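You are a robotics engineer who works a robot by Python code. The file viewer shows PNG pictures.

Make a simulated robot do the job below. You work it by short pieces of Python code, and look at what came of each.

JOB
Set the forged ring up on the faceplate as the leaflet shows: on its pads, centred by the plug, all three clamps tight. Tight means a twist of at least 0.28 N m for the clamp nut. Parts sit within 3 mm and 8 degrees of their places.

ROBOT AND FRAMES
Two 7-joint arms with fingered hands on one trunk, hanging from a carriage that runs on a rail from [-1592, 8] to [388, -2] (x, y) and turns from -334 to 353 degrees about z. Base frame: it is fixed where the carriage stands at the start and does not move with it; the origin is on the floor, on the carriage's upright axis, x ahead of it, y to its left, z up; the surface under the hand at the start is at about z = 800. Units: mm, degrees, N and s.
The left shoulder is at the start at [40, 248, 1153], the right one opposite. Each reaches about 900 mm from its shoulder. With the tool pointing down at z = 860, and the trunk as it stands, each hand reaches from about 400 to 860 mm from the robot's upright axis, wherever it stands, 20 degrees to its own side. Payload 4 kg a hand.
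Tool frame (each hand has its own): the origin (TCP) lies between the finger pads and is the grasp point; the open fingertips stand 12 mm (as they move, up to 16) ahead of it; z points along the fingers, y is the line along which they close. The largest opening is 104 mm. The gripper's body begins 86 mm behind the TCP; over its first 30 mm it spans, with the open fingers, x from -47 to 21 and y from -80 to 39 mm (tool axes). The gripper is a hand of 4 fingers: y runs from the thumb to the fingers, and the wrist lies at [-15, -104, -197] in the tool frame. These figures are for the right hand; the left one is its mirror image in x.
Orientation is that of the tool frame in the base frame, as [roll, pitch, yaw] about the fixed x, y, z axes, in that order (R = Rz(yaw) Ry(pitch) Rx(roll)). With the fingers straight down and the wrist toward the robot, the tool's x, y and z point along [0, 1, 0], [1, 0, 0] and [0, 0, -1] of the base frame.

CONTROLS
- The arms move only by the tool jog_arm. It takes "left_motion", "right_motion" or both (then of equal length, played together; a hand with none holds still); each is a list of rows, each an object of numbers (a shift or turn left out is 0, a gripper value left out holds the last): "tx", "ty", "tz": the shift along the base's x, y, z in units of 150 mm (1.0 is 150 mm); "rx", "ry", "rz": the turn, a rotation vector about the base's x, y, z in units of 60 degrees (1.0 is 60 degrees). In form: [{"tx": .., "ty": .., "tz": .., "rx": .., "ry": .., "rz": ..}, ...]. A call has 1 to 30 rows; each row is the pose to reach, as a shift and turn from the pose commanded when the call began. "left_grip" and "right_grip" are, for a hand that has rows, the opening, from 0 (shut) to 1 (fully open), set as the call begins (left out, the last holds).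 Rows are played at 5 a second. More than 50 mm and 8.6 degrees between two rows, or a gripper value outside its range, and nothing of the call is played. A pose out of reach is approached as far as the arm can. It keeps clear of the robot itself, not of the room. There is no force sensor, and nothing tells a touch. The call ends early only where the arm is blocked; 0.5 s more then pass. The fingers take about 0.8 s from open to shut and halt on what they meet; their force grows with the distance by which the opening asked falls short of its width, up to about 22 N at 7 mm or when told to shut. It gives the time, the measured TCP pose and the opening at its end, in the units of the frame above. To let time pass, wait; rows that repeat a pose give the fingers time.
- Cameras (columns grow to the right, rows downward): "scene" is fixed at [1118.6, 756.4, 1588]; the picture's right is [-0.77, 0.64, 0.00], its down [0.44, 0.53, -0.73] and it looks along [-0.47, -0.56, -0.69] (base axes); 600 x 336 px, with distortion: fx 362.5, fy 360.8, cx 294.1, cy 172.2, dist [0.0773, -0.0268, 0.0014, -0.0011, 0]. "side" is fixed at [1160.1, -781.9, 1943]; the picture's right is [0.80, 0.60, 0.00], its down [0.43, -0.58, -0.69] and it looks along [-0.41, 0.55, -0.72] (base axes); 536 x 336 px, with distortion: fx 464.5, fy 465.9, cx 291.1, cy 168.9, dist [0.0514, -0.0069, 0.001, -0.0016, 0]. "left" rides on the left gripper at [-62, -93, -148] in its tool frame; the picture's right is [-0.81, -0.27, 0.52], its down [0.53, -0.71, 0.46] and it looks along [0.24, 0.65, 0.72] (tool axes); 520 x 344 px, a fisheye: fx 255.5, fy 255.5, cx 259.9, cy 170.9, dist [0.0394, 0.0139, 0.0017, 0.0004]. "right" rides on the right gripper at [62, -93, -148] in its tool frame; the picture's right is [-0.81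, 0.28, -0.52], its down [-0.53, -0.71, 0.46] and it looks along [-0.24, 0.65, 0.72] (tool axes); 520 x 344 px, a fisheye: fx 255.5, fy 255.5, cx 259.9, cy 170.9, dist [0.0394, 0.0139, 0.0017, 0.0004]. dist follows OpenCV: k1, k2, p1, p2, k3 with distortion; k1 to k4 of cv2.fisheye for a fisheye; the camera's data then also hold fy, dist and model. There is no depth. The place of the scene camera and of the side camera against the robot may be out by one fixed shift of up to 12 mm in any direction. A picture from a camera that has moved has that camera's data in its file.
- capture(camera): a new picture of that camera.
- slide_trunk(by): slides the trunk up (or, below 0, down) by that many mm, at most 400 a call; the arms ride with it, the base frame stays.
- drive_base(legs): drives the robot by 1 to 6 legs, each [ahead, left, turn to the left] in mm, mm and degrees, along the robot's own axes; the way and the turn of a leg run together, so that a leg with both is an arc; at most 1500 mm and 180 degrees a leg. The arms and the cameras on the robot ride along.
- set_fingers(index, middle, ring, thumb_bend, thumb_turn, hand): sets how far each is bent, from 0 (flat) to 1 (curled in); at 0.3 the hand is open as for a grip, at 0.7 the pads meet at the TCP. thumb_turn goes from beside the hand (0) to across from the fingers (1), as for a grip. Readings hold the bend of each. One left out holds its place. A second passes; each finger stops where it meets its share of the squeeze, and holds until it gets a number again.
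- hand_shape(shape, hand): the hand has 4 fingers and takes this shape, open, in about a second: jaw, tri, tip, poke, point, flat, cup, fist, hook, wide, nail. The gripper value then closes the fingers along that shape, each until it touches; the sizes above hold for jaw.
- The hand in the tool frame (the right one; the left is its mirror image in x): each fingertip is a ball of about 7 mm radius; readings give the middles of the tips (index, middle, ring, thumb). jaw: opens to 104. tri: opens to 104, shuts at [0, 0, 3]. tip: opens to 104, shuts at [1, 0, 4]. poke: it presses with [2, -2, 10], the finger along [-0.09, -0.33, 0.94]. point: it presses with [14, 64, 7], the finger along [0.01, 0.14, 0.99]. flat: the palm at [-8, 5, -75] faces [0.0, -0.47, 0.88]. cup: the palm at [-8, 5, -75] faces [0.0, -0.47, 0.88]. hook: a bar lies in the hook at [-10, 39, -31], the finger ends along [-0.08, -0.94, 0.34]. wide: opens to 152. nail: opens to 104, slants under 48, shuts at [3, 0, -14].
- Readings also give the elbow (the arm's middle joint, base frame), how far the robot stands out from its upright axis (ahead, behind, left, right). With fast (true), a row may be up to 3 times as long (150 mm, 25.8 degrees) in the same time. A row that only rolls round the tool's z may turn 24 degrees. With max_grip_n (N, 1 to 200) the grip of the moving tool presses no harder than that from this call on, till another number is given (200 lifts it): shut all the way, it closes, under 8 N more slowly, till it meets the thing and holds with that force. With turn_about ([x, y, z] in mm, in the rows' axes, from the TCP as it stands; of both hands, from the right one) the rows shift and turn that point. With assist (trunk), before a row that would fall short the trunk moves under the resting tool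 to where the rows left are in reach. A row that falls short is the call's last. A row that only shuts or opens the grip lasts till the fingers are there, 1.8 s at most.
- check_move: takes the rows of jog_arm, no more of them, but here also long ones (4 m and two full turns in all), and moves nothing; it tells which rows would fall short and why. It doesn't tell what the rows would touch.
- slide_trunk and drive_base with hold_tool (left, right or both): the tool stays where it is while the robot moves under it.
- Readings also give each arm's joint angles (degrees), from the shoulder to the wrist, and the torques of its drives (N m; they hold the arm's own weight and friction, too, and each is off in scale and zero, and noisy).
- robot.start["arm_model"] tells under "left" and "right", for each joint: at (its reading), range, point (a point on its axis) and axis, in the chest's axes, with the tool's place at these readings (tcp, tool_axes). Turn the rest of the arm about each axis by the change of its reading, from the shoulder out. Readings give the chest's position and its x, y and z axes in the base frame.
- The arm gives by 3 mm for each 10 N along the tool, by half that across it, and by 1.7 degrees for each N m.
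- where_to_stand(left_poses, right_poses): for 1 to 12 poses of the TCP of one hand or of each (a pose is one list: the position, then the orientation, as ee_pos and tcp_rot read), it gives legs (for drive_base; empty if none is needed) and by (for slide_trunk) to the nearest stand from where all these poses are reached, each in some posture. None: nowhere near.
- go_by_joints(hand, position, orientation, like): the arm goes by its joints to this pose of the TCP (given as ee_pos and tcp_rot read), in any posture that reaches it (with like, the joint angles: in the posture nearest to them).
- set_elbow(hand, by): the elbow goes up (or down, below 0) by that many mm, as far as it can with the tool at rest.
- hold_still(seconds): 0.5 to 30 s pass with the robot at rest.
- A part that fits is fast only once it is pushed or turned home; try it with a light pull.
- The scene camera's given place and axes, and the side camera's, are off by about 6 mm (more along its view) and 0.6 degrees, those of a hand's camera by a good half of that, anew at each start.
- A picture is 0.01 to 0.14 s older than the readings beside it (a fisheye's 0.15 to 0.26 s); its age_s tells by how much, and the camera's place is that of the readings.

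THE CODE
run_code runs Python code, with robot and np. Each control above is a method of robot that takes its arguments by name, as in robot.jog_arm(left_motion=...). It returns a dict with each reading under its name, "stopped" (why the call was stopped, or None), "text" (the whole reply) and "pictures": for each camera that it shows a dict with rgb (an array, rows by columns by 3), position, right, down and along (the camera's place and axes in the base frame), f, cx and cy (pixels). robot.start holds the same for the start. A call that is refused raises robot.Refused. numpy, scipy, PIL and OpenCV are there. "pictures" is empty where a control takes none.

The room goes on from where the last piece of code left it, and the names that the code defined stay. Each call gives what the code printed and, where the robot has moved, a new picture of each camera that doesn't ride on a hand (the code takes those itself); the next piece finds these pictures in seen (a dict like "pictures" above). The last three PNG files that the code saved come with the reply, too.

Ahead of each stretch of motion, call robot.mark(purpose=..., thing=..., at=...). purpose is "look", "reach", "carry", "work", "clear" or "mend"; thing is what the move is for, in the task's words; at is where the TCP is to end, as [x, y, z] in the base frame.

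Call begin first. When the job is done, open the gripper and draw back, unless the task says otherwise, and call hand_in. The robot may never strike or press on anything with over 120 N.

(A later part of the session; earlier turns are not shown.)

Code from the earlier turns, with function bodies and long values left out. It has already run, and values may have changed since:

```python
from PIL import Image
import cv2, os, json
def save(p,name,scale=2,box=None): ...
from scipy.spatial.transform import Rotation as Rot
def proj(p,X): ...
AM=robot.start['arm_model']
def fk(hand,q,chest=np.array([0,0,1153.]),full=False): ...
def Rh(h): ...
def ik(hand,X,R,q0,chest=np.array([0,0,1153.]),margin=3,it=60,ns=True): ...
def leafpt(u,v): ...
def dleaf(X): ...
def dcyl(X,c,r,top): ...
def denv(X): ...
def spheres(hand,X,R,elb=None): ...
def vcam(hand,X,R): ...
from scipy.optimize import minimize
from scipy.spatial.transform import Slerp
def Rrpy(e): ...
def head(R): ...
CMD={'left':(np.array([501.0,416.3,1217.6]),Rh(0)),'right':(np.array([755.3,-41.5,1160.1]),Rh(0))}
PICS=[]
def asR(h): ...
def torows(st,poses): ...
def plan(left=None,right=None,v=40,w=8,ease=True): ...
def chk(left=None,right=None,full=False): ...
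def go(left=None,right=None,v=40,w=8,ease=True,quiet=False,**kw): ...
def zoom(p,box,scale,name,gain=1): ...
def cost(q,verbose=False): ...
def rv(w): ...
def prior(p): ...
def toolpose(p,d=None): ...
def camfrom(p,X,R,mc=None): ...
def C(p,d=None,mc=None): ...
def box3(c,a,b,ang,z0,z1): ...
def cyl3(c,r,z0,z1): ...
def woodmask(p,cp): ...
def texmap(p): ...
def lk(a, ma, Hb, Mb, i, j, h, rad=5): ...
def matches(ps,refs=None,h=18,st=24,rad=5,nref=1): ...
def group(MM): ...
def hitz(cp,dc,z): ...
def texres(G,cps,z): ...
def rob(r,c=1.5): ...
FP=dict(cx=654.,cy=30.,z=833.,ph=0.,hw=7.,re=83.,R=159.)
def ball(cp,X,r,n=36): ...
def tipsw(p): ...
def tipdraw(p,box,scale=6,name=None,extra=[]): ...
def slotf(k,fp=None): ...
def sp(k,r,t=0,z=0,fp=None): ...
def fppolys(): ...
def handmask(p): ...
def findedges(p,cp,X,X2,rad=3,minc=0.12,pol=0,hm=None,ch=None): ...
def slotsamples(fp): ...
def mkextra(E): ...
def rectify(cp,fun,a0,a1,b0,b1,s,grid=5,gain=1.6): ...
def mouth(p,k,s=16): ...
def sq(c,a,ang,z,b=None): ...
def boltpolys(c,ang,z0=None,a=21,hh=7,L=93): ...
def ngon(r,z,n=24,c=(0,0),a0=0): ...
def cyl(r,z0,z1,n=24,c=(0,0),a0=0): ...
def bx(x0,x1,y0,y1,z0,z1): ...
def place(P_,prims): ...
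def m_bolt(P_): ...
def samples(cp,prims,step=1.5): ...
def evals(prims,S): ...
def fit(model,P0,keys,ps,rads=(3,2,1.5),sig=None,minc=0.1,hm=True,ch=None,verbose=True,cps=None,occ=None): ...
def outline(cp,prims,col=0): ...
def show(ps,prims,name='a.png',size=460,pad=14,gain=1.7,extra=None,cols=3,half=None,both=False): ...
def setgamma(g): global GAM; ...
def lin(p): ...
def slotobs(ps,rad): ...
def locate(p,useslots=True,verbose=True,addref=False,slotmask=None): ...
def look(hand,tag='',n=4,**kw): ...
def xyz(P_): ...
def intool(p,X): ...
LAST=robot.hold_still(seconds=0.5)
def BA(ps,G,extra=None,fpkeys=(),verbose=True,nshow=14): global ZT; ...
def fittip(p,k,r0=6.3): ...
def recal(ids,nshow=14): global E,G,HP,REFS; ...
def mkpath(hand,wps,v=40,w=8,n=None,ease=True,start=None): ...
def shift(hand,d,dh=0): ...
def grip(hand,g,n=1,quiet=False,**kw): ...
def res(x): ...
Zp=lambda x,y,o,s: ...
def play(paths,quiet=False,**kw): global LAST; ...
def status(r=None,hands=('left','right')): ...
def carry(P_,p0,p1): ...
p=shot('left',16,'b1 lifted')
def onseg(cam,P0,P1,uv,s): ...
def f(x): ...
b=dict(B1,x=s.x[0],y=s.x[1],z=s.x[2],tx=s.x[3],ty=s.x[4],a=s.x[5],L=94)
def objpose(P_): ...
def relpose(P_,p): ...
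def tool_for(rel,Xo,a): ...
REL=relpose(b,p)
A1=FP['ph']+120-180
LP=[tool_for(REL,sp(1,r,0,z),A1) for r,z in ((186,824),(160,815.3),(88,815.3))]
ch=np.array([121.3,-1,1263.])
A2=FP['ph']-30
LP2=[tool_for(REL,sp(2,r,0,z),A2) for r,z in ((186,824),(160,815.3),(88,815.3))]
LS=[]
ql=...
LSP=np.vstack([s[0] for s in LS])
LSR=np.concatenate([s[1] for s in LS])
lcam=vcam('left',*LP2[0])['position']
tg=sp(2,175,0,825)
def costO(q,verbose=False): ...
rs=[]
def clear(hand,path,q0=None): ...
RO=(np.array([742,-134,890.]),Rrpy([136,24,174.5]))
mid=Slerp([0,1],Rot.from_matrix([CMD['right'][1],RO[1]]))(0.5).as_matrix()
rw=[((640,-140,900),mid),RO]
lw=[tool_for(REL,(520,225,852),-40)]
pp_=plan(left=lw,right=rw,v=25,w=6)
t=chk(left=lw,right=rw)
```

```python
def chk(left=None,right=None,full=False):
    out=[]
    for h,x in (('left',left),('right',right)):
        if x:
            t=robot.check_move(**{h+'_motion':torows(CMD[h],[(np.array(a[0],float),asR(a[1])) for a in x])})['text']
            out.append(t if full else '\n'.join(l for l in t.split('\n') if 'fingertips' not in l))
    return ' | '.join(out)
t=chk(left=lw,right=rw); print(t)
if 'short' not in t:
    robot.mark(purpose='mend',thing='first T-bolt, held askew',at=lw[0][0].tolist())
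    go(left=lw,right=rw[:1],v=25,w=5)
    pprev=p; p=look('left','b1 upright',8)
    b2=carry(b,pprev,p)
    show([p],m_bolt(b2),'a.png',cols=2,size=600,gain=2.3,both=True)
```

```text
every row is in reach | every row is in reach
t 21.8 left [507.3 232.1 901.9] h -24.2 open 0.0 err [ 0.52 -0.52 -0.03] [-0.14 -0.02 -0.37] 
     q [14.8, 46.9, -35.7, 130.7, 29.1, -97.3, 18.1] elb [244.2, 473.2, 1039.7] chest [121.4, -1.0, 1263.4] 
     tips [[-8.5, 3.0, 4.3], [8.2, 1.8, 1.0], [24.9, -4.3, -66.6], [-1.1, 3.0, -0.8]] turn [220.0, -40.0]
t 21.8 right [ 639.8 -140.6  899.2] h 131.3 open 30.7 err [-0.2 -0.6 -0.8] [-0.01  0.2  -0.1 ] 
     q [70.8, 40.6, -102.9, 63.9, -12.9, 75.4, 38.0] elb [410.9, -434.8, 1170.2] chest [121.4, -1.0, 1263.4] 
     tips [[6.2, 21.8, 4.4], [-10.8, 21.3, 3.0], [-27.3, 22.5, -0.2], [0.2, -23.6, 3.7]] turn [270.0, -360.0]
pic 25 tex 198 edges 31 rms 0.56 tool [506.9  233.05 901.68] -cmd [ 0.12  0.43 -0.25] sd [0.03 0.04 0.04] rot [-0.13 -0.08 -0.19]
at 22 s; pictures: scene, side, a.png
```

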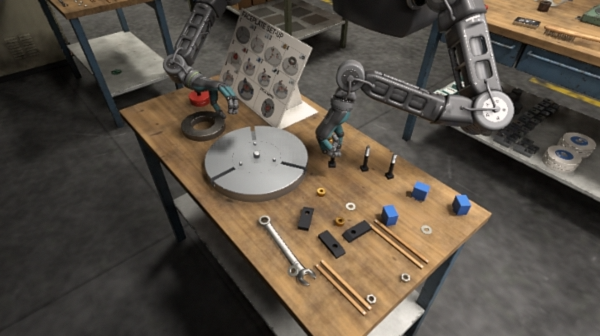

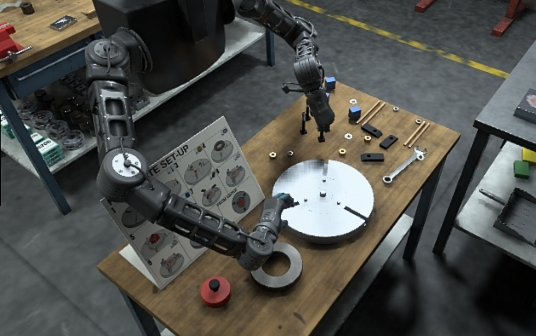

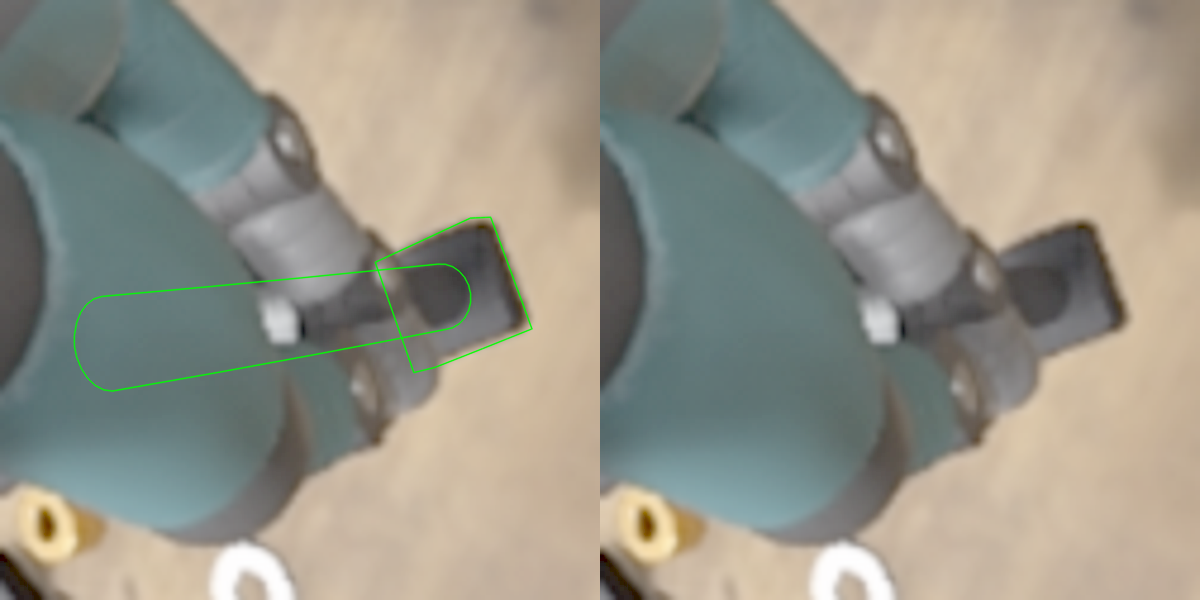

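```python
def armS(hand,q,c=None):
    c=np.array(LAST['chest position']) if c is None else c
    X,R,axs,pj=fk(hand,q,c,True); sh=pj[1]; el=pj[3]; wr=pj[5]; t=np.linspace(0,1,7)[:,None]
    return np.r_[sh+(el-sh)*t,el+(wr-el)*t,el+axs[3]*45,el-axs[3]*45],np.r_[np.full(7,55),np.full(7,45),60,60]
def swivel(hand,X,R,q0,n=9,step=12):
    c=np.array(LAST['chest position']); q,ok=ik(hand,X,R,q0,c,ns=False); out=[]
    for sg in (-1,1):
        qq=q.copy()
        for i in range(n//2+1):
            if i or sg<0:
                S,r=armS(hand,qq); out.append((fk(hand,qq,c,True)[3][3].round().tolist(),qq.round().tolist(),int((denv(S)-r).min())))
            x,r_,axs,pj=fk(hand,qq,c,True); J=np.r_[np.cross(axs,x-pj).T,200*axs.T]; nv=np.linalg.svd(J)[2][-1]
            ve=(np.cross(axs[:3],pj[3]-pj[:3]).T@nv[:3]); nv*=np.sign(ve[2])*sg
            qq,ok=ik(hand,X,R,qq+nv*step,c,ns=False)
            if not ok: break
    for o in sorted(out,key=lambda o:o[0][2]): print(o)
print('left'); swivel('left',*LP2[0],LAST['left_joint angles'])
print('right'); swivel('right',*RO,LAST['right_joint angles'])
```

```text
left
Traceback (most recent call last):
  File "code43", line 18, in <module>
    print('left'); swivel('left',*LP2[0],LAST['left_joint angles'])
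                   ~~~~~~^^^^^^^^^^^^^^^^^^^^^^^^^^^^^^^^^^^^^^^^^^
  File "code43", line 12, in swivel
    S,r=armS(hand,qq); out.append((fk(hand,qq,c,True)[3][3].round().tolist(),qq.round().tolist(),int((denv(S)-r).min())))
        ~~~~^^^^^^^^^
  File "code43", line 5, in armS
    return np.r_[sh+(el-sh)*t,el+(wr-el)*t,el+axs[3]*45,el-axs[3]*45],np.r_[np.full(7,55),np.full(7,45),60,60]
           ~~~~~^^^^^^^^^^^^^^^^^^^^^^^^^^^^^^^^^^^^^^^^^^^^^^^^^^^^^
ValueError: all the input arrays must have same number of dimensions, but the array at index 0 has 2 dimension(s) and the array at index 2 has 1 dimension(s)
at 22 s; pictures: none, as the robot has not moved
```

```python
def armS(hand,q,c=None):
    c=np.array(LAST['chest position']) if c is None else c
    X,R,axs,pj=fk(hand,q,c,True); sh=pj[1]; el=pj[3]; wr=pj[5]; t=np.linspace(0,1,7)[:,None]
    return np.vstack([sh+(el-sh)*t,el+(wr-el)*t,el+axs[3]*45,el-axs[3]*45]),np.r_[np.full(7,55),np.full(7,45),60,60]
print('left'); swivel('left',*LP2[0],LAST['left_joint angles'])
print('right'); swivel('right',*RO,LAST['right_joint angles'])
```

```text
left
([305.0, 115.0, 1003.0], [25.0, -20.0, -48.0, 79.0, -15.0, -104.0, 25.0], 12)
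([305.0, 115.0, 1003.0], [25.0, -20.0, -48.0, 79.0, -15.0, -104.0, 25.0], 12)
([319.0, 125.0, 1005.0], [28.0, -18.0, -51.0, 79.0, -10.0, -104.0, 28.0], 20)
([340.0, 141.0, 1012.0], [32.0, -15.0, -56.0, 79.0, -2.0, -105.0, 33.0], 34)
([361.0, 155.0, 1023.0], [37.0, -12.0, -61.0, 79.0, 6.0, -105.0, 38.0], 47)
([381.0, 167.0, 1036.0], [42.0, -9.0, -66.0, 79.0, 14.0, -104.0, 43.0], 60)
([400.0, 176.0, 1053.0], [47.0, -7.0, -72.0, 79.0, 21.0, -102.0, 48.0], 70)
([418.0, 184.0, 1073.0], [52.0, -6.0, -77.0, 79.0, 29.0, -100.0, 53.0], 79)
([434.0, 188.0, 1095.0], [58.0, -5.0, -83.0, 79.0, 36.0, -98.0, 57.0], 87)
right
([383.0, -407.0, 1084.0], [48.0, 34.0, -62.0, 53.0, -29.0, 64.0, 49.0], -42)
([389.0, -412.0, 1097.0], [52.0, 35.0, -70.0, 53.0, -21.0, 63.0, 46.0], -32)
([396.0, -415.0, 1109.0], [55.0, 36.0, -78.0, 53.0, -14.0, 62.0, 43.0], -21)
([402.0, -417.0, 1122.0], [59.0, 36.0, -86.0, 53.0, -7.0, 61.0, 40.0], -10)
([409.0, -417.0, 1134.0], [63.0, 36.0, -94.0, 53.0, 1.0, 61.0, 37.0], 1)
([416.0, -415.0, 1146.0], [67.0, 36.0, -102.0, 53.0, 8.0, 61.0, 34.0], 14)
([424.0, -412.0, 1158.0], [70.0, 35.0, -110.0, 53.0, 16.0, 62.0, 30.0], 28)
([431.0, -407.0, 1170.0], [74.0, 34.0, -118.0, 53.0, 23.0, 63.0, 27.0], 42)
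([438.0, -400.0, 1181.0], [77.0, 32.0, -126.0, 53.0, 31.0, 64.0, 24.0], 57)
at 22 s; pictures: none, as the robot has not moved
```

```python
LAST=robot.set_elbow(hand='right',by=60); status(hands=['right'])
LAST=robot.set_elbow(hand='left',by=60); status(hands=['left'])
RO=(np.array([735,-138,896.]),Rrpy([137,24,175.5]))
lw=[tool_for(REL,(545,90,852),-35),tool_for(REL,(560,10,852),-32)]
t=chk(left=lw,right=[RO]); print(t)
if 'short' not in t:
    robot.mark(purpose='carry',thing='first T-bolt',at=lw[-1][0].tolist())
    go(left=lw,right=[RO],v=25,w=5)
    for h in ('left','right'):
        S,r=armS(h,LAST[h+'_joint angles']); print(h,(denv(S)-r).round())
    pr=look('right','observer',6); save(pr,'a.png',2)
```

```text
t 23.4 right [ 639.7 -140.6  899.1] h 131.3 open 30.7 err [-0.3 -0.6 -0.9] [-0.01  0.2  -0.1 ] 
     q [87.9, 32.3, -138.1, 63.7, 16.5, 76.0, 22.6] elb [448.1, -404.9, 1229.1] chest [120.9, 0.5, 1263.1] 
     tips [[6.2, 21.8, 4.4], [-10.8, 21.3, 3.0], [-27.3, 22.5, -0.2], [0.2, -23.6, 3.7]] turn None
t 24.4 left [507.6 232.5 902.2] h -24.0 open 0.0 err [ 0.82 -0.12  0.27] [-0.14 -0.02 -0.17] 
     q [31.5, 57.2, -54.3, 130.8, 37.2, -90.1, 29.4] elb [278.7, 504.6, 1104.9] chest [119.3, -0.0, 1261.8] 
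     tips [[-8.5, 3.0, 4.3], [8.2, 1.8, 1.0], [24.9, -4.3, -66.6], [-1.1, 3.0, -0.8]] turn None
every row is in reach | every row is in reach
t 27.3 left [546.4  16.3 902.3] h -16.2 open 0.0 err [0.55 0.6  0.37] [-0.14 -0.04 -0.37] 
     q [43.3, 15.5, -65.5, 105.7, 25.4, -107.7, 42.9] elb [392.5, 307.9, 1038.8] chest [119.0, -0.1, 1261.7] 
     tips [[-8.5, 3.0, 4.3], [8.2, 1.8, 1.0], [24.9, -4.3, -66.6], [-1.1, 3.0, -0.8]] turn [170.0, -120.0]
t 27.3 right [ 734.9 -137.6  895.7] h 106.6 open 30.7 err [-0.1  0.4 -0.3] [-0.11 -0.19  0.16] 
     q [76.2, 35.5, -120.2, 56.8, 23.3, 62.0, 27.1] elb [425.8, -414.3, 1179.0] chest [119.0, -0.1, 1261.7] 
     tips [[6.2, 21.8, 4.4], [-10.8, 21.3, 3.0], [-27.3, 22.5, -0.2], [0.2, -23.6, 3.7]] turn [70.0, -220.0]
left [358. 332. 313. 295. 257. 220. 182. 192. 206. 206. 181. 146. 125. 124. 146. 209.]
right [214. 174. 137. 107.  87.  82.  93. 103. 115. 137. 158. 138. 106.  88. 128.  48.]
pic 26 tex 16 edges 93 rms 0.46 tool [ 734.01 -137.47  896.24] -cmd [-0.99  0.53  0.24] sd [0.19 0.24 0.08] rot [ 0.03 -0.13  0.14]
at 27 s; pictures: scene, side, a.png
```

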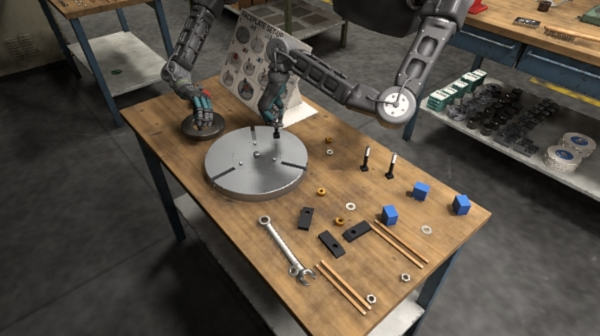

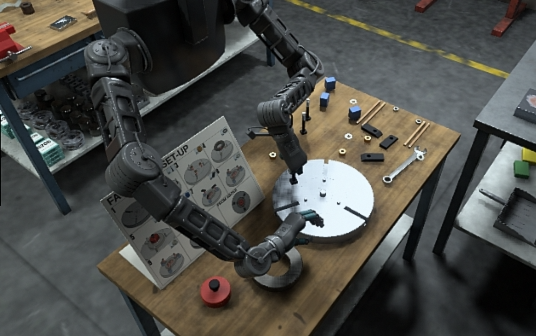

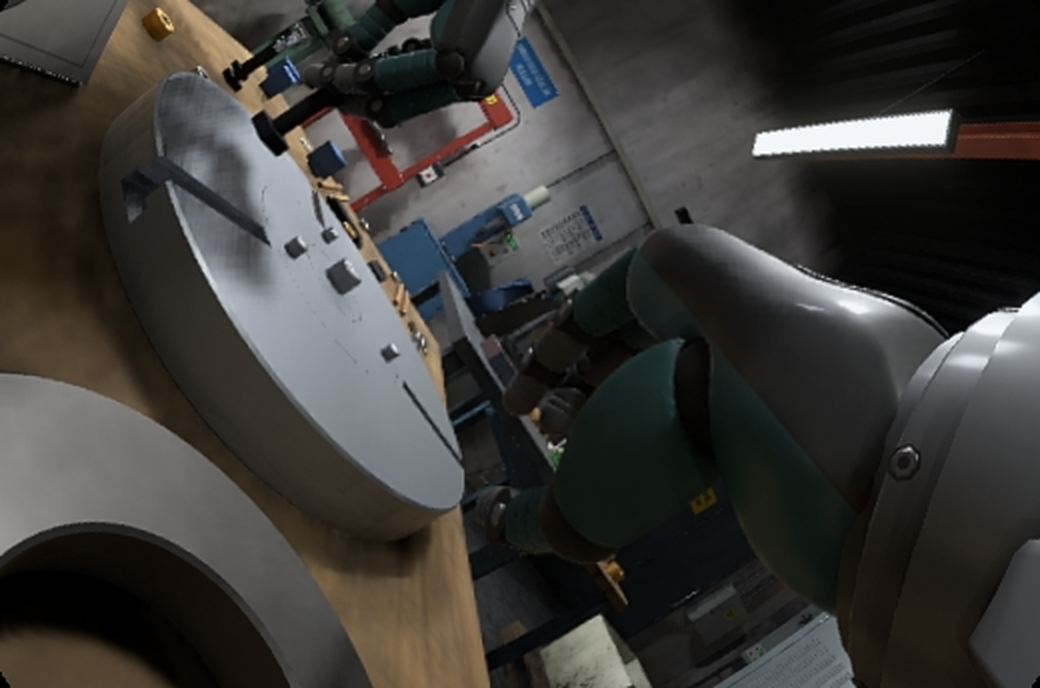

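```python
lw=[tool_for(REL,sp(2,180,0,850),A2),tool_for(REL,sp(2,186,0,838),A2)]
robot.mark(purpose='carry',thing='first T-bolt',at=lw[-1][0].tolist())
go(left=lw,v=22,w=5)
S,r=armS('left',LAST['left_joint angles']); print((denv(S)-r).round())
pprev=p; p=look('left','b1 before mouth',8); pr=look('right','observer',8)
b2=carry(b,PICS[20],p)
show([p,pr],m_bolt(b2),'a.png',cols=2,size=600,gain=2.3,both=True); save(p,'b.png',2)
```

```text
t 29.6 left [ 548.9 -123.8  887.7] h -14.4 open 0.0 err [-0.7  -0.78 -0.23] [-0.08 -0.17 -0.39] 
     q [60.3, -4.7, -84.1, 80.3, 38.7, -98.1, 58.5] elb [438.5, 189.1, 1106.2] chest [119.1, -0.1, 1261.7] 
     tips [[-8.5, 3.0, 4.3], [8.2, 1.8, 1.0], [24.9, -4.3, -66.6], [-1.1, 3.0, -0.8]] turn [110.0, -50.0]
[358. 318. 282. 252. 230. 216. 213. 223. 175. 134. 104.  94. 104. 117. 192. 228.]
pic 27 tex 98 edges 31 rms 0.63 tool [ 549.58 -123.07  888.66] -cmd [-0.02 -0.05  0.73] sd [0.07 0.11 0.11] rot [-0.07 -0.27 -0.26]
pic 28 tex 24 edges 93 rms 0.48 tool [ 733.93 -137.34  895.91] -cmd [-1.07  0.66 -0.09] sd [0.16 0.17 0.07] rot [ 0.06 -0.13  0.2 ]
at 30 s; pictures: scene, side, a.png, b.png
```

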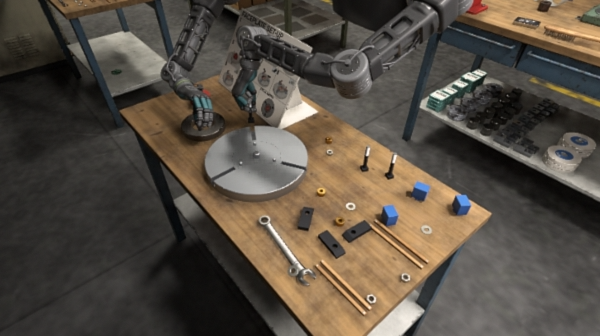

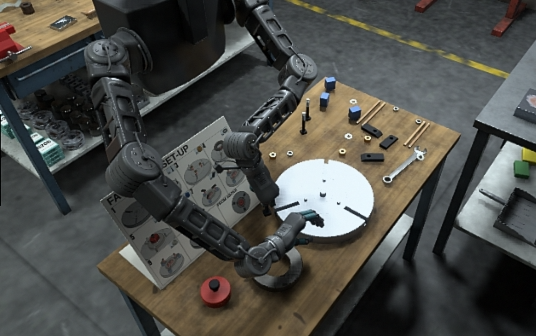

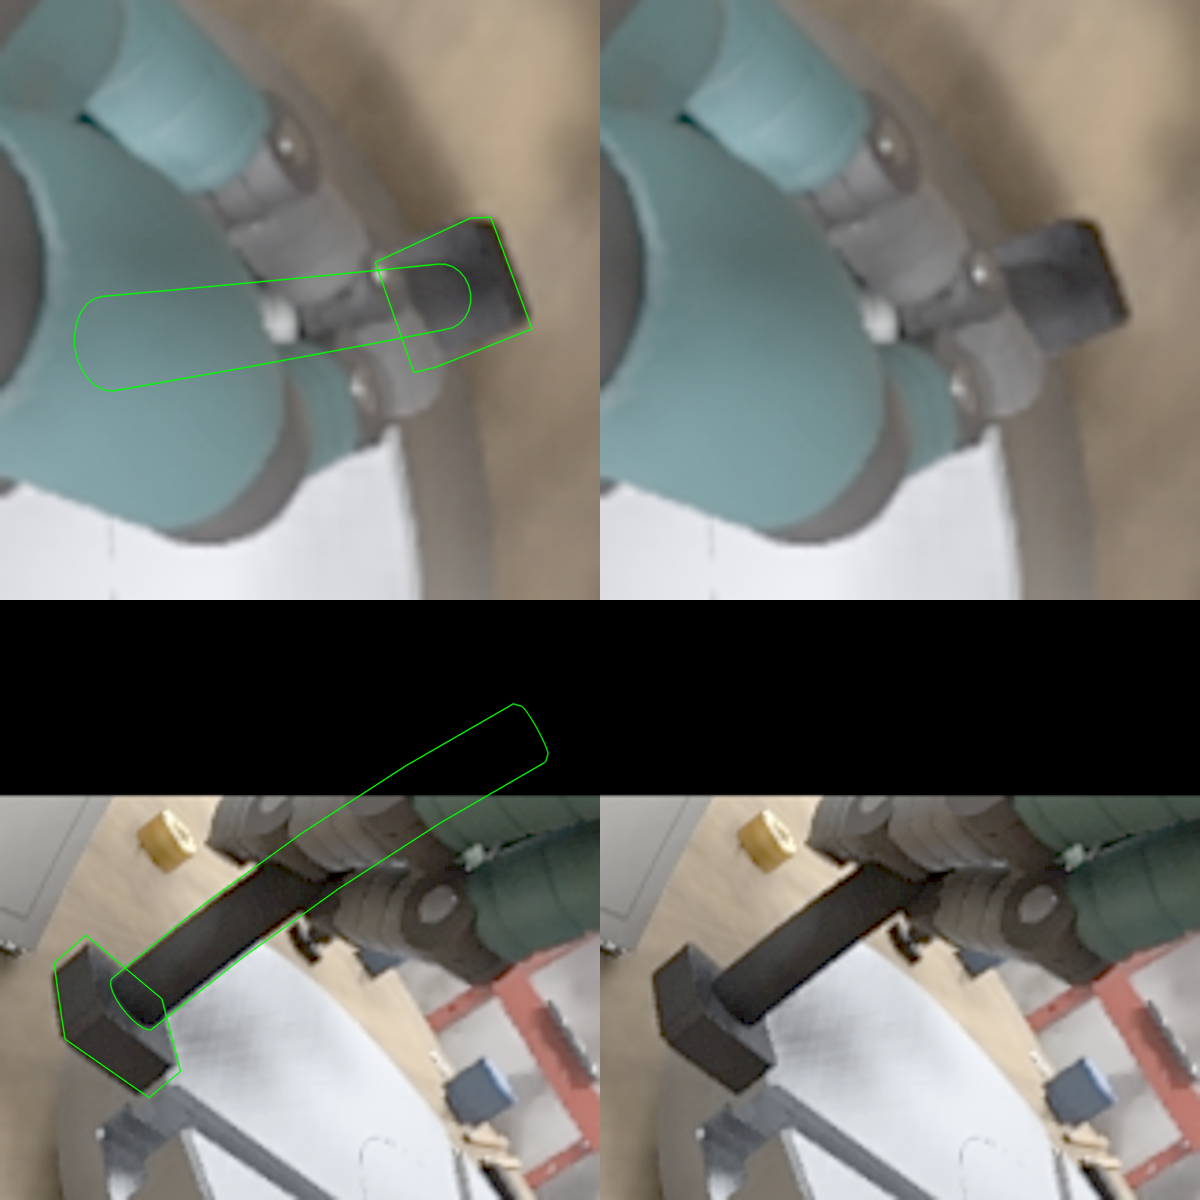

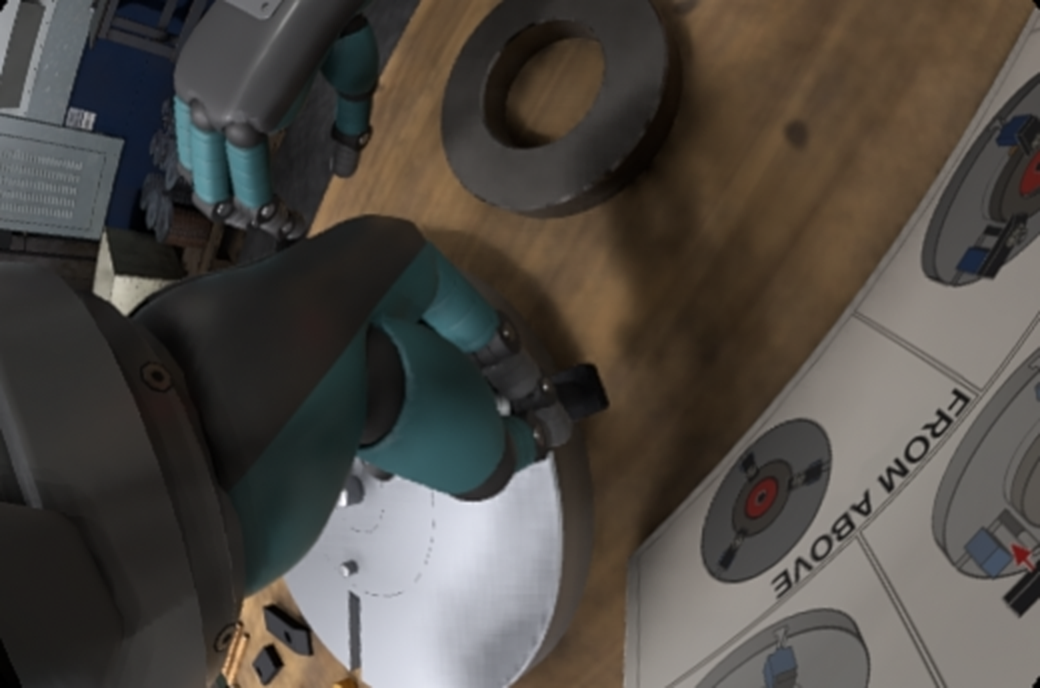

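```python
def m_boltL(P_):
    a=P_['w']/2
    return place(P_,[(bx(-a,a,-a,a,0,P_['hh']),'hull'),(cyl(P_['r'],P_['hh'],P_.get('Lv',36)),'hull')])
def hm1(q):
    m=np.zeros((344,520),np.uint8)
    if q['cam']=='left': cv2.fillPoly(m,[np.array([(0,0),(262,150),(279,186),(281,196),(289,210),(289,344),(0,344)])],1)
    return m
def same(p,q): return dict(q,prior=p['prior'],d=p['d'])
ps=[p,same(p,PICS[25]),same(p,PICS[20]),pr,pr]
occ=None
def m_b(P_):
    pr_=m_boltL(P_); return pr_+place(P_,[(cyl(9,33,45),'occ')])
bf=fit(m_b,dict(b2),['x','y','z','a','tx','ty','w','hh','r'],ps,hm=hm1,minc=0.06,rads=(2,1.5,1.2))
show([p,same(p,PICS[25]),pr],m_boltL(bf),'a.png',cols=3,size=500,gain=2.3,pad=6)
def inslot(k,X):
    c,u,v=slotf(k); d=np.array(X)-c; return np.array([d@u,d@v,X[2]])
print(inslot(2,xyz(bf)),A2)
```

```text
x=564.39(0.09) y=-129.13(0.12) z=837.34(0.11) a=-31.91(0.72) tx=-1.71(0.67) ty=-0.96(0.39) w=20.59(0.12) hh=9.77(0.17) r=5.77(0.04) n [30, 31, 31, 88, 88] rms 0.72
[186.5    0.84 837.34] -30.208896932071585
at 30 s; pictures: a.png
```

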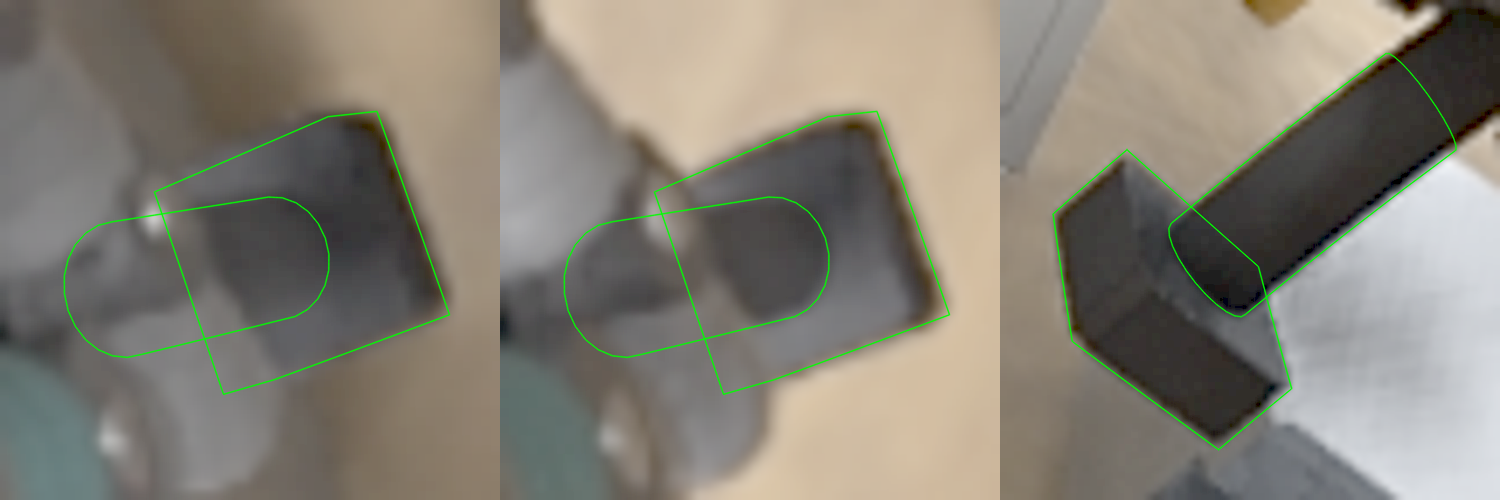

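```python
def m_mouth(Q,k=2):
    f=lambda t,z: sp(k,np.sqrt(Q['R']**2-t**2),t+Q['t'],z)
    a,h=Q['a'],Q['h']
    return [(np.array([f(-h,834),f(-h,Q['z1']),f(-a,Q['z1']),f(-a,Q['z0']),f(-a/2,Q['z0']),f(0,Q['z0']),f(a/2,Q['z0']),f(a,Q['z0']),f(a,Q['z1']),f(h,Q['z1']),f(h,834)]),'line')]
M0=dict(R=160,t=0,a=12,h=6.8,z0=814,z1=824)
for ps_ in ([PICS[16]],[PICS[26]],[pr],[PICS[16],PICS[26],pr]):
    MO=fit(m_mouth,M0,['t','a','z0','z1'],ps_,hm=False,minc=0.03,rads=(1.5,1.2))
Image.fromarray(np.hstack([mouth(PICS[16],2),mouth(PICS[26],2)])).save('a.png')
Xo,Ro=objpose(bf)
ims=[rectify(C(pr),lambda a,z:(np.c_[np.full(a.size,10.5),a,z])@Ro.T+Xo,-16,16,-5,16,22,grid=2,gain=2.6),
     rectify(C(pr),lambda a,z:(np.c_[a,np.full(a.size,-10.5),z])@Ro.T+Xo,-16,16,-5,16,22,grid=2,gain=2.6)]
Image.fromarray(np.hstack(ims)).save('b.png')
zoom(pr,(15,20,85,90),16,'c.png',2.6)
```

```text
t=0.30(0.16) a=11.70(0.22) z0=814.14(0.18) z1=824.14(0.29) n [33] rms 0.52
t=0.74(0.19) a=11.56(0.28) z0=814.60(0.17) z1=824.44(0.23) n [33] rms 0.57
t=0.34(0.16) a=11.62(0.22) z0=814.33(0.19) z1=824.35(0.22) n [36] rms 0.52
t=0.39(0.10) a=11.70(0.13) z0=814.35(0.12) z1=824.34(0.14) n [33, 34, 35] rms 0.66
at 30 s; pictures: a.png, b.png, c.png
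```

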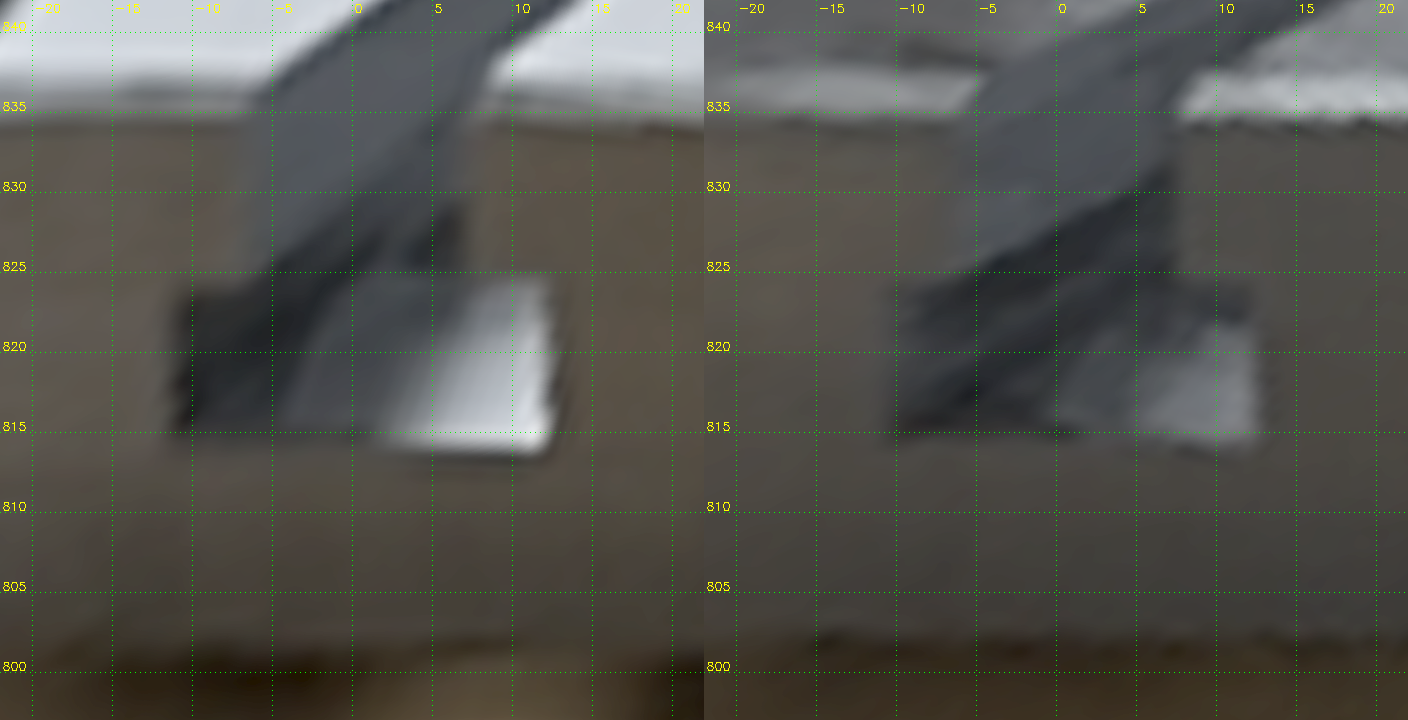

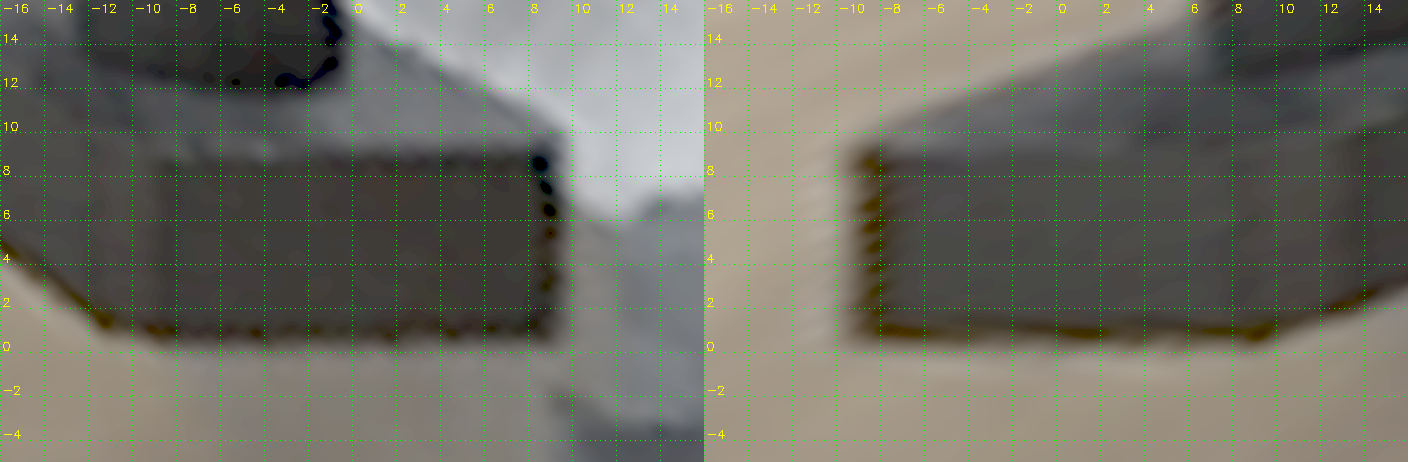

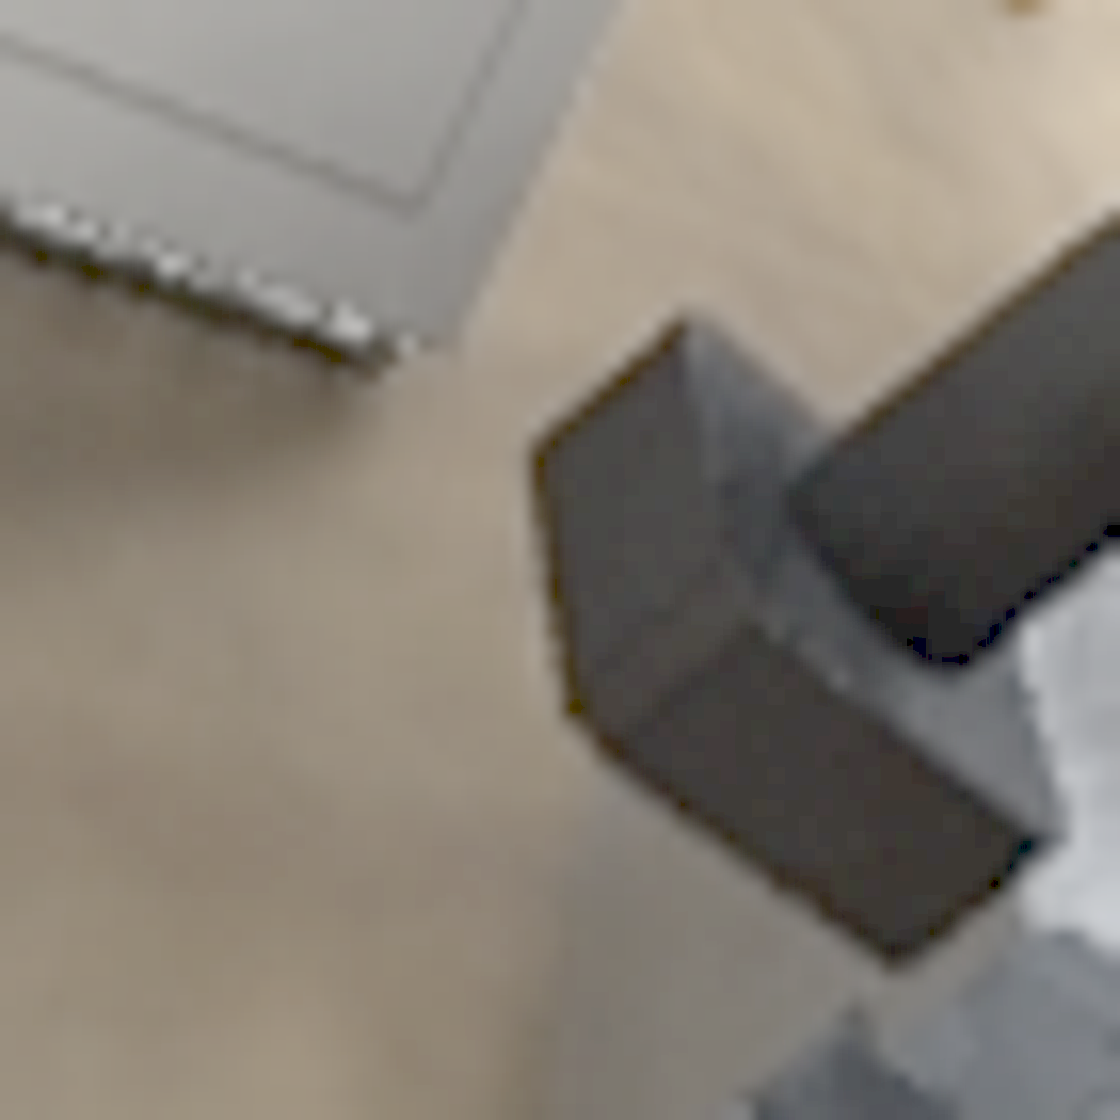

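```python
def octa(a,c,z0,z1):
    q=[(a,a-c),(a-c,a),(-a+c,a),(-a,a-c),(-a,-a+c),(-a+c,-a),(a-c,-a),(a,-a+c)]
    return np.array([[x,y,z] for z in (z0,z1) for x,y in q],float)
def m_boltL(P_): return place(P_,[(octa(P_['w']/2,P_['cc'],0,P_['hh']),'hull'),(cyl(P_['r'],P_['hh'],P_.get('Lv',36)),'hull')])
def m_b(P_): return m_boltL(P_)+place(P_,[(cyl(9,33,45),'occ')])
def m_bolt(P_): return place(P_,[(octa(P_['w']/2,P_['cc'],0,P_['hh']),'hull'),(np.r_[cyl(P_['r'],P_['hh'],P_['L']-10),ngon(4.8,P_['L'])],'hull')])
bf=fit(m_b,dict(bf,w=22,cc=2,hh=9),['x','y','z','a','tx','ty','w','hh','r','cc'],ps,hm=hm1,minc=0.06,rads=(1.5,1.2))
print(inslot(2,xyz(bf)))
REL=relpose(bf,(CMD['left'][0],CMD['left'][1]))
lw=[tool_for(REL,sp(2,178,0.3,814.85),A2)]
go(left=lw,v=12,w=4)
p=look('left','b1 at mouth',8); pr=look('right','observer',8)
b3=carry(bf,PICS[27],p)
b3=fit(m_b,b3,['x','y','z','a','tx','ty'],[p,pr,pr],hm=hm1,minc=0.06,rads=(1.5,1.2),sig=dict(a=0.5,tx=0.5,ty=0.5,x=.7,y=.7,z=.7)); print(inslot(2,xyz(b3)))
MO=fit(m_mouth,dict(MO),['t','z0','z1'],[pr],hm=False,minc=0.03,rads=(1.2,),occ=[V for V,k in m_boltL(b3)])
show([p,pr],m_boltL(b3)+m_mouth(MO),'a.png',cols=2,size=600,gain=2.3,pad=6,both=True)
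```

```text
x=564.40(0.07) y=-128.89(0.10) z=837.65(0.13) a=-30.99(0.81) tx=-1.30(0.69) ty=-0.99(0.38) w=21.75(0.16) hh=9.13(0.19) r=5.78(0.04) cc=1.94(0.20) n [30, 30, 30, 83, 83] rms 0.50
[186.29   0.73 837.65]
t 30.9 left [ 553.5 -117.3  865.2] h -12.5 open 0.0 err [-0.71 -0.33 -0.3 ] [0.22 0.   0.18] 
     q [61.7, -5.3, -87.9, 76.3, 41.9, -95.4, 59.7] elb [442.0, 190.0, 1113.4] chest [118.9, -0.3, 1261.7] 
     tips [[-8.5, 3.0, 4.3], [8.2, 1.8, 1.0], [24.9, -4.3, -66.6], [-1.1, 3.0, -0.8]] turn [110.0, -50.0]
pic 29 tex 91 edges 31 rms 0.62 tool [ 553.94 -117.29  864.9 ] -cmd [-0.27 -0.31 -0.6 ] sd [0.07 0.11 0.12] rot [ 0.16 -0.    0.07]
pic 30 tex 17 edges 93 rms 0.46 tool [ 734.16 -137.12  896.17] -cmd [-0.84  0.88  0.17] sd [0.19 0.22 0.07] rot [ 0.05 -0.15  0.16]
x=567.96(0.08) y=-122.02(0.14) z=814.58(0.09) a=-30.21(0.59) tx=-0.13(0.45) ty=0.35(0.26) n [30, 70, 70] rms 0.58
[178.56   0.34 814.58]
t=0.36(0.15) z0=814.32(0.25) z1=824.31(0.26) n [28] rms 0.44
at 31 s; pictures: scene, side, a.png
```

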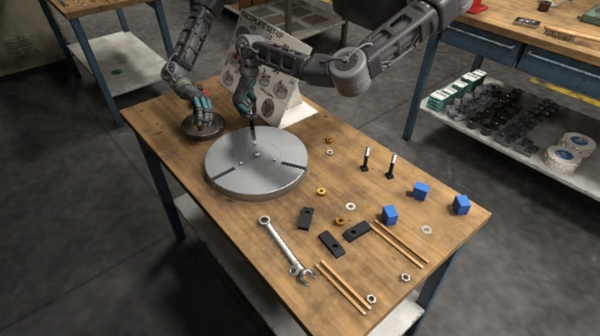

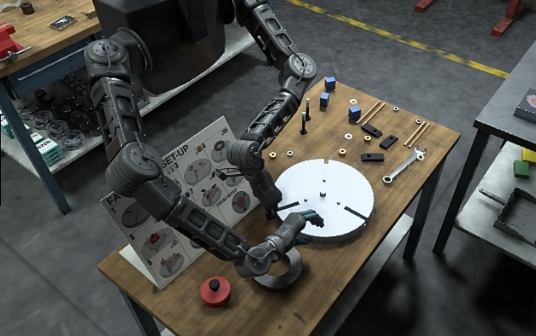

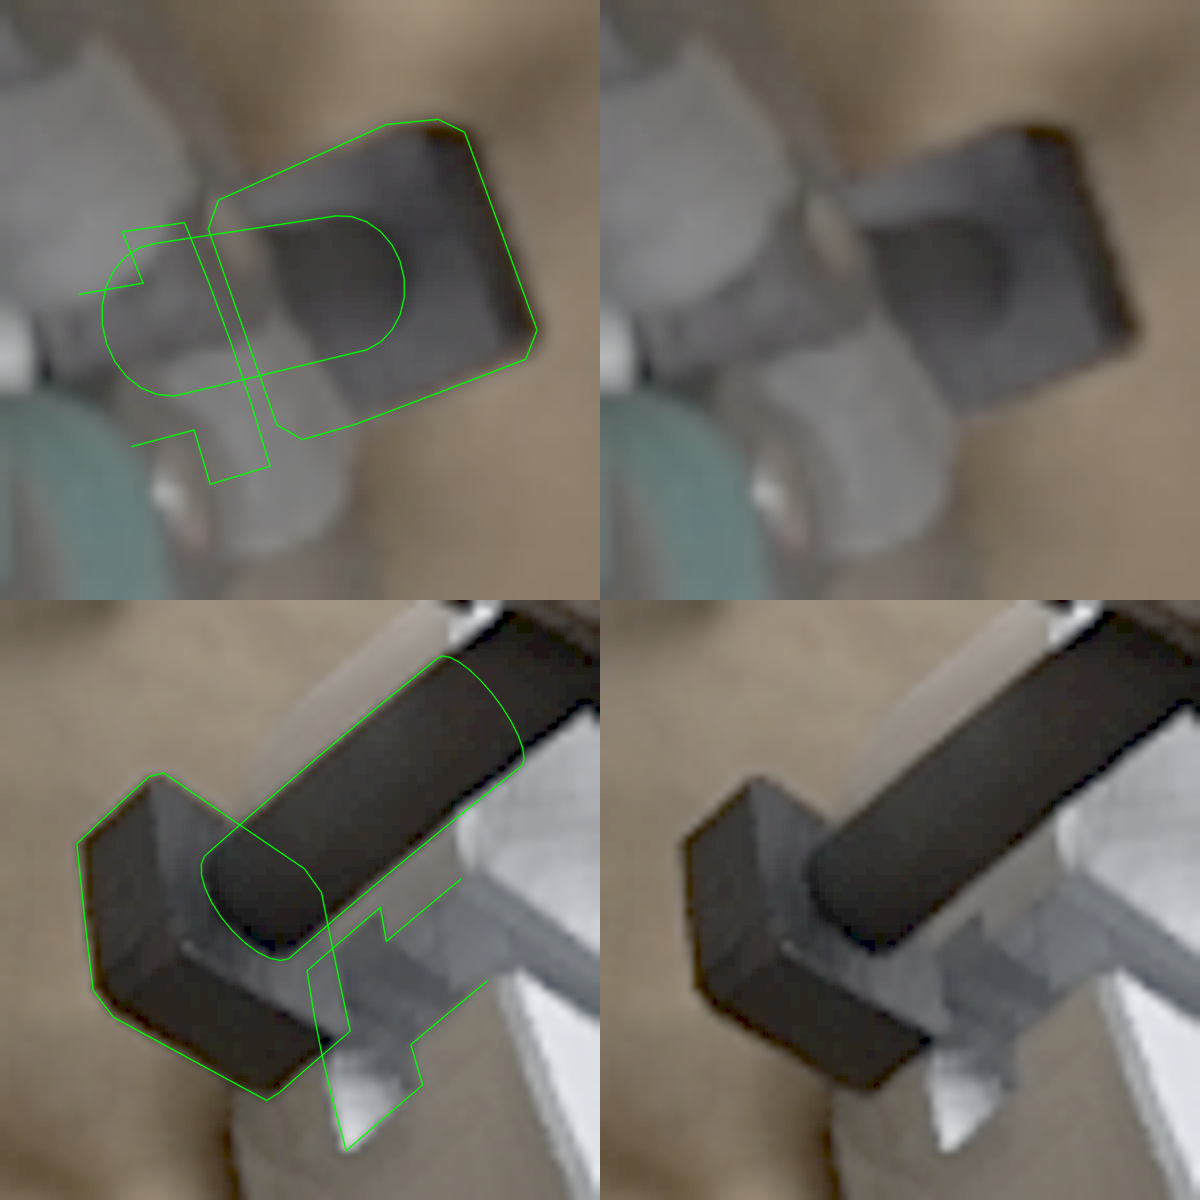

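```python
def slotvec(k,dr,dt=0,dz=0):
    c,u,v=slotf(k); return u*dr+v*dt+np.array([0,0,dz])
def meas_b(bprev,pprev,k=2,sg=.7):
    p=look('left','bolt',8,verbose=False); pr=look('right','observer',8,verbose=False)
    b=carry(bprev,pprev,p); print('rigid',inslot(k,xyz(b)))
    b=fit(m_b,b,['x','y','z','a','tx','ty'],[p,pr,pr],hm=hm1,minc=0.06,rads=(2,1.2),sig=dict(a=1,tx=1,ty=1,x=sg,y=sg,z=sg)); print('fit',inslot(k,xyz(b)))
    show([p,pr],m_boltL(b)+m_mouth(MO),'a.png',cols=2,size=600,gain=2.3,pad=6,both=True)
    return b,p,pr
robot.mark(purpose='work',thing='first T-bolt into its slot',at=(CMD['left'][0]+slotvec(2,-90)).tolist())
go(left=[shift('left',slotvec(2,-6.2,0,0.25))],v=4,quiet=True)
b4,p,pr=meas_b(b3,p)
```

```text
rigid [172.76   0.13 815.48]
x=570.62(0.09) y=-117.12(0.16) z=814.80(0.10) a=-30.07(0.83) tx=-0.26(0.56) ty=0.24(0.29) n [30, 71, 71] rms 0.45
fit [172.99   0.17 814.8 ]
at 32 s; pictures: scene, side, a.png
```

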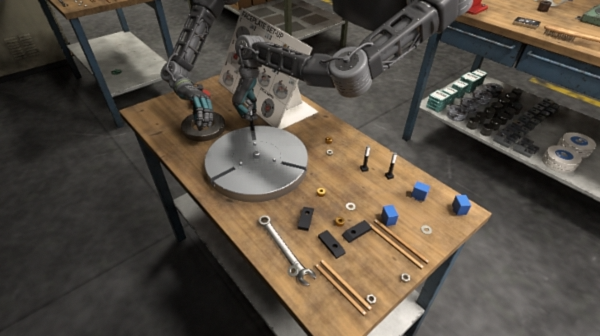

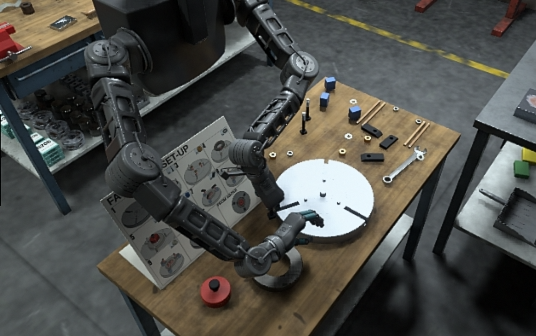

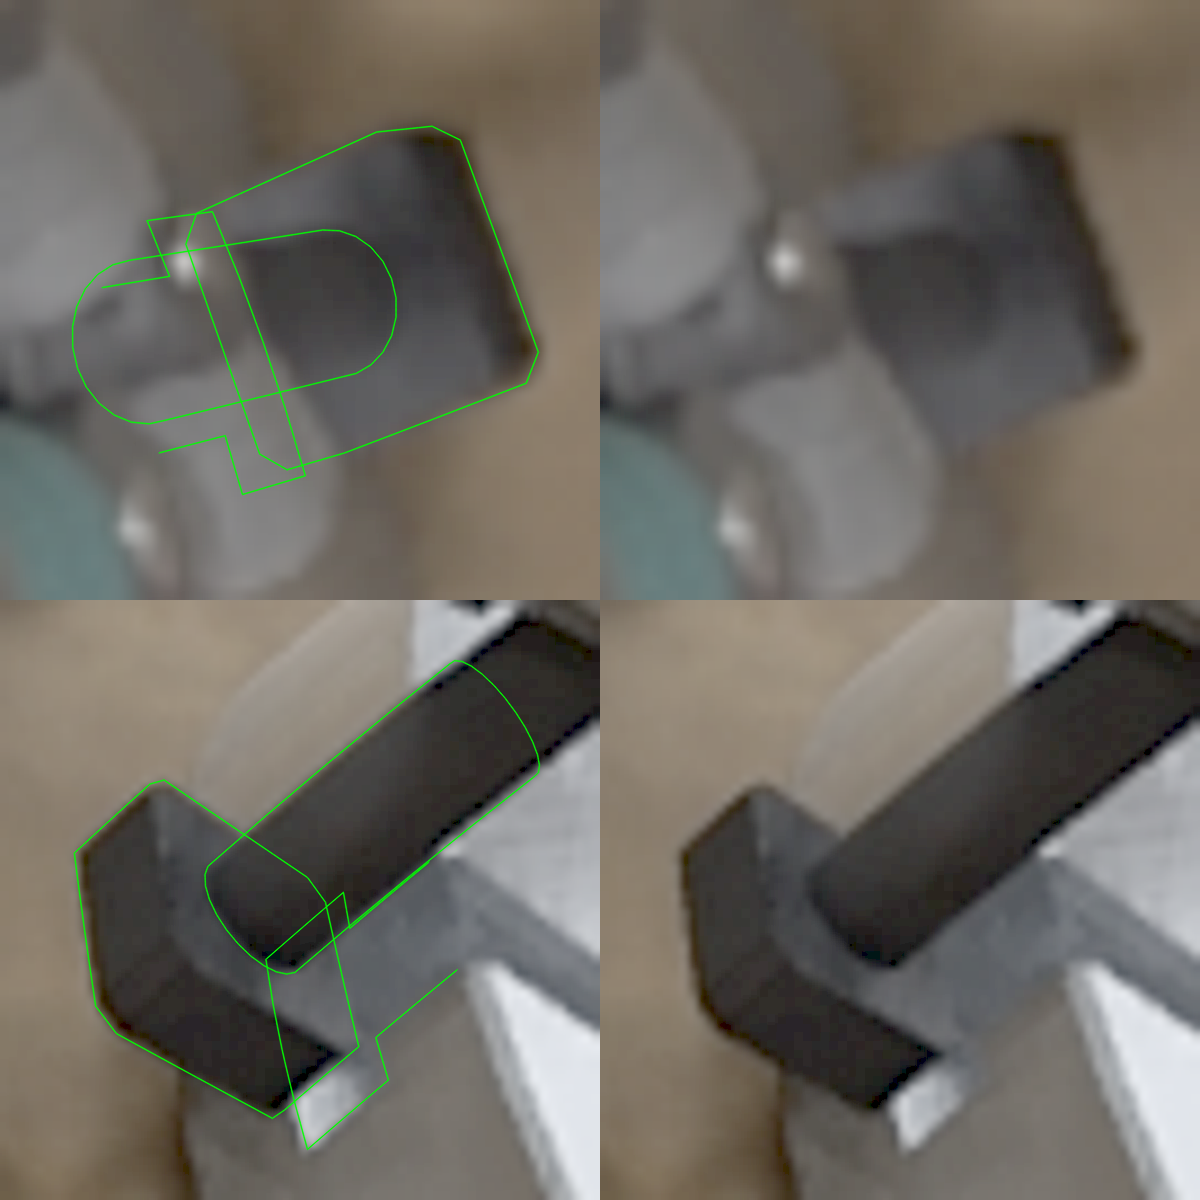

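```python
go(left=[shift('left',slotvec(2,-6,0.1,0))],v=2.5)
b5,p,pr=meas_b(b4,p)
```

```text
t 33.3 left [ 560.  -106.6  865.1] h -12.5 open 0.0 err [-0.43 -0.12 -0.65] [0.22 0.   0.18] 
     q [62.8, -3.6, -88.4, 77.3, 43.2, -94.6, 59.4] elb [445.3, 198.2, 1115.6] chest [121.6, -0.7, 1260.5] 
     tips [[-8.5, 3.0, 4.3], [8.2, 1.8, 1.0], [24.9, -4.3, -66.6], [-1.1, 3.0, -0.8]] turn [110.0, -50.0]
rigid [165.9    0.91 814.58]
x=574.59(0.10) y=-111.47(0.17) z=814.63(0.11) a=-30.65(0.90) tx=-0.11(0.57) ty=0.58(0.32) n [28, 61, 61] rms 0.42
fit [166.1    0.76 814.63]
at 33 s; pictures: scene, side, a.png
```

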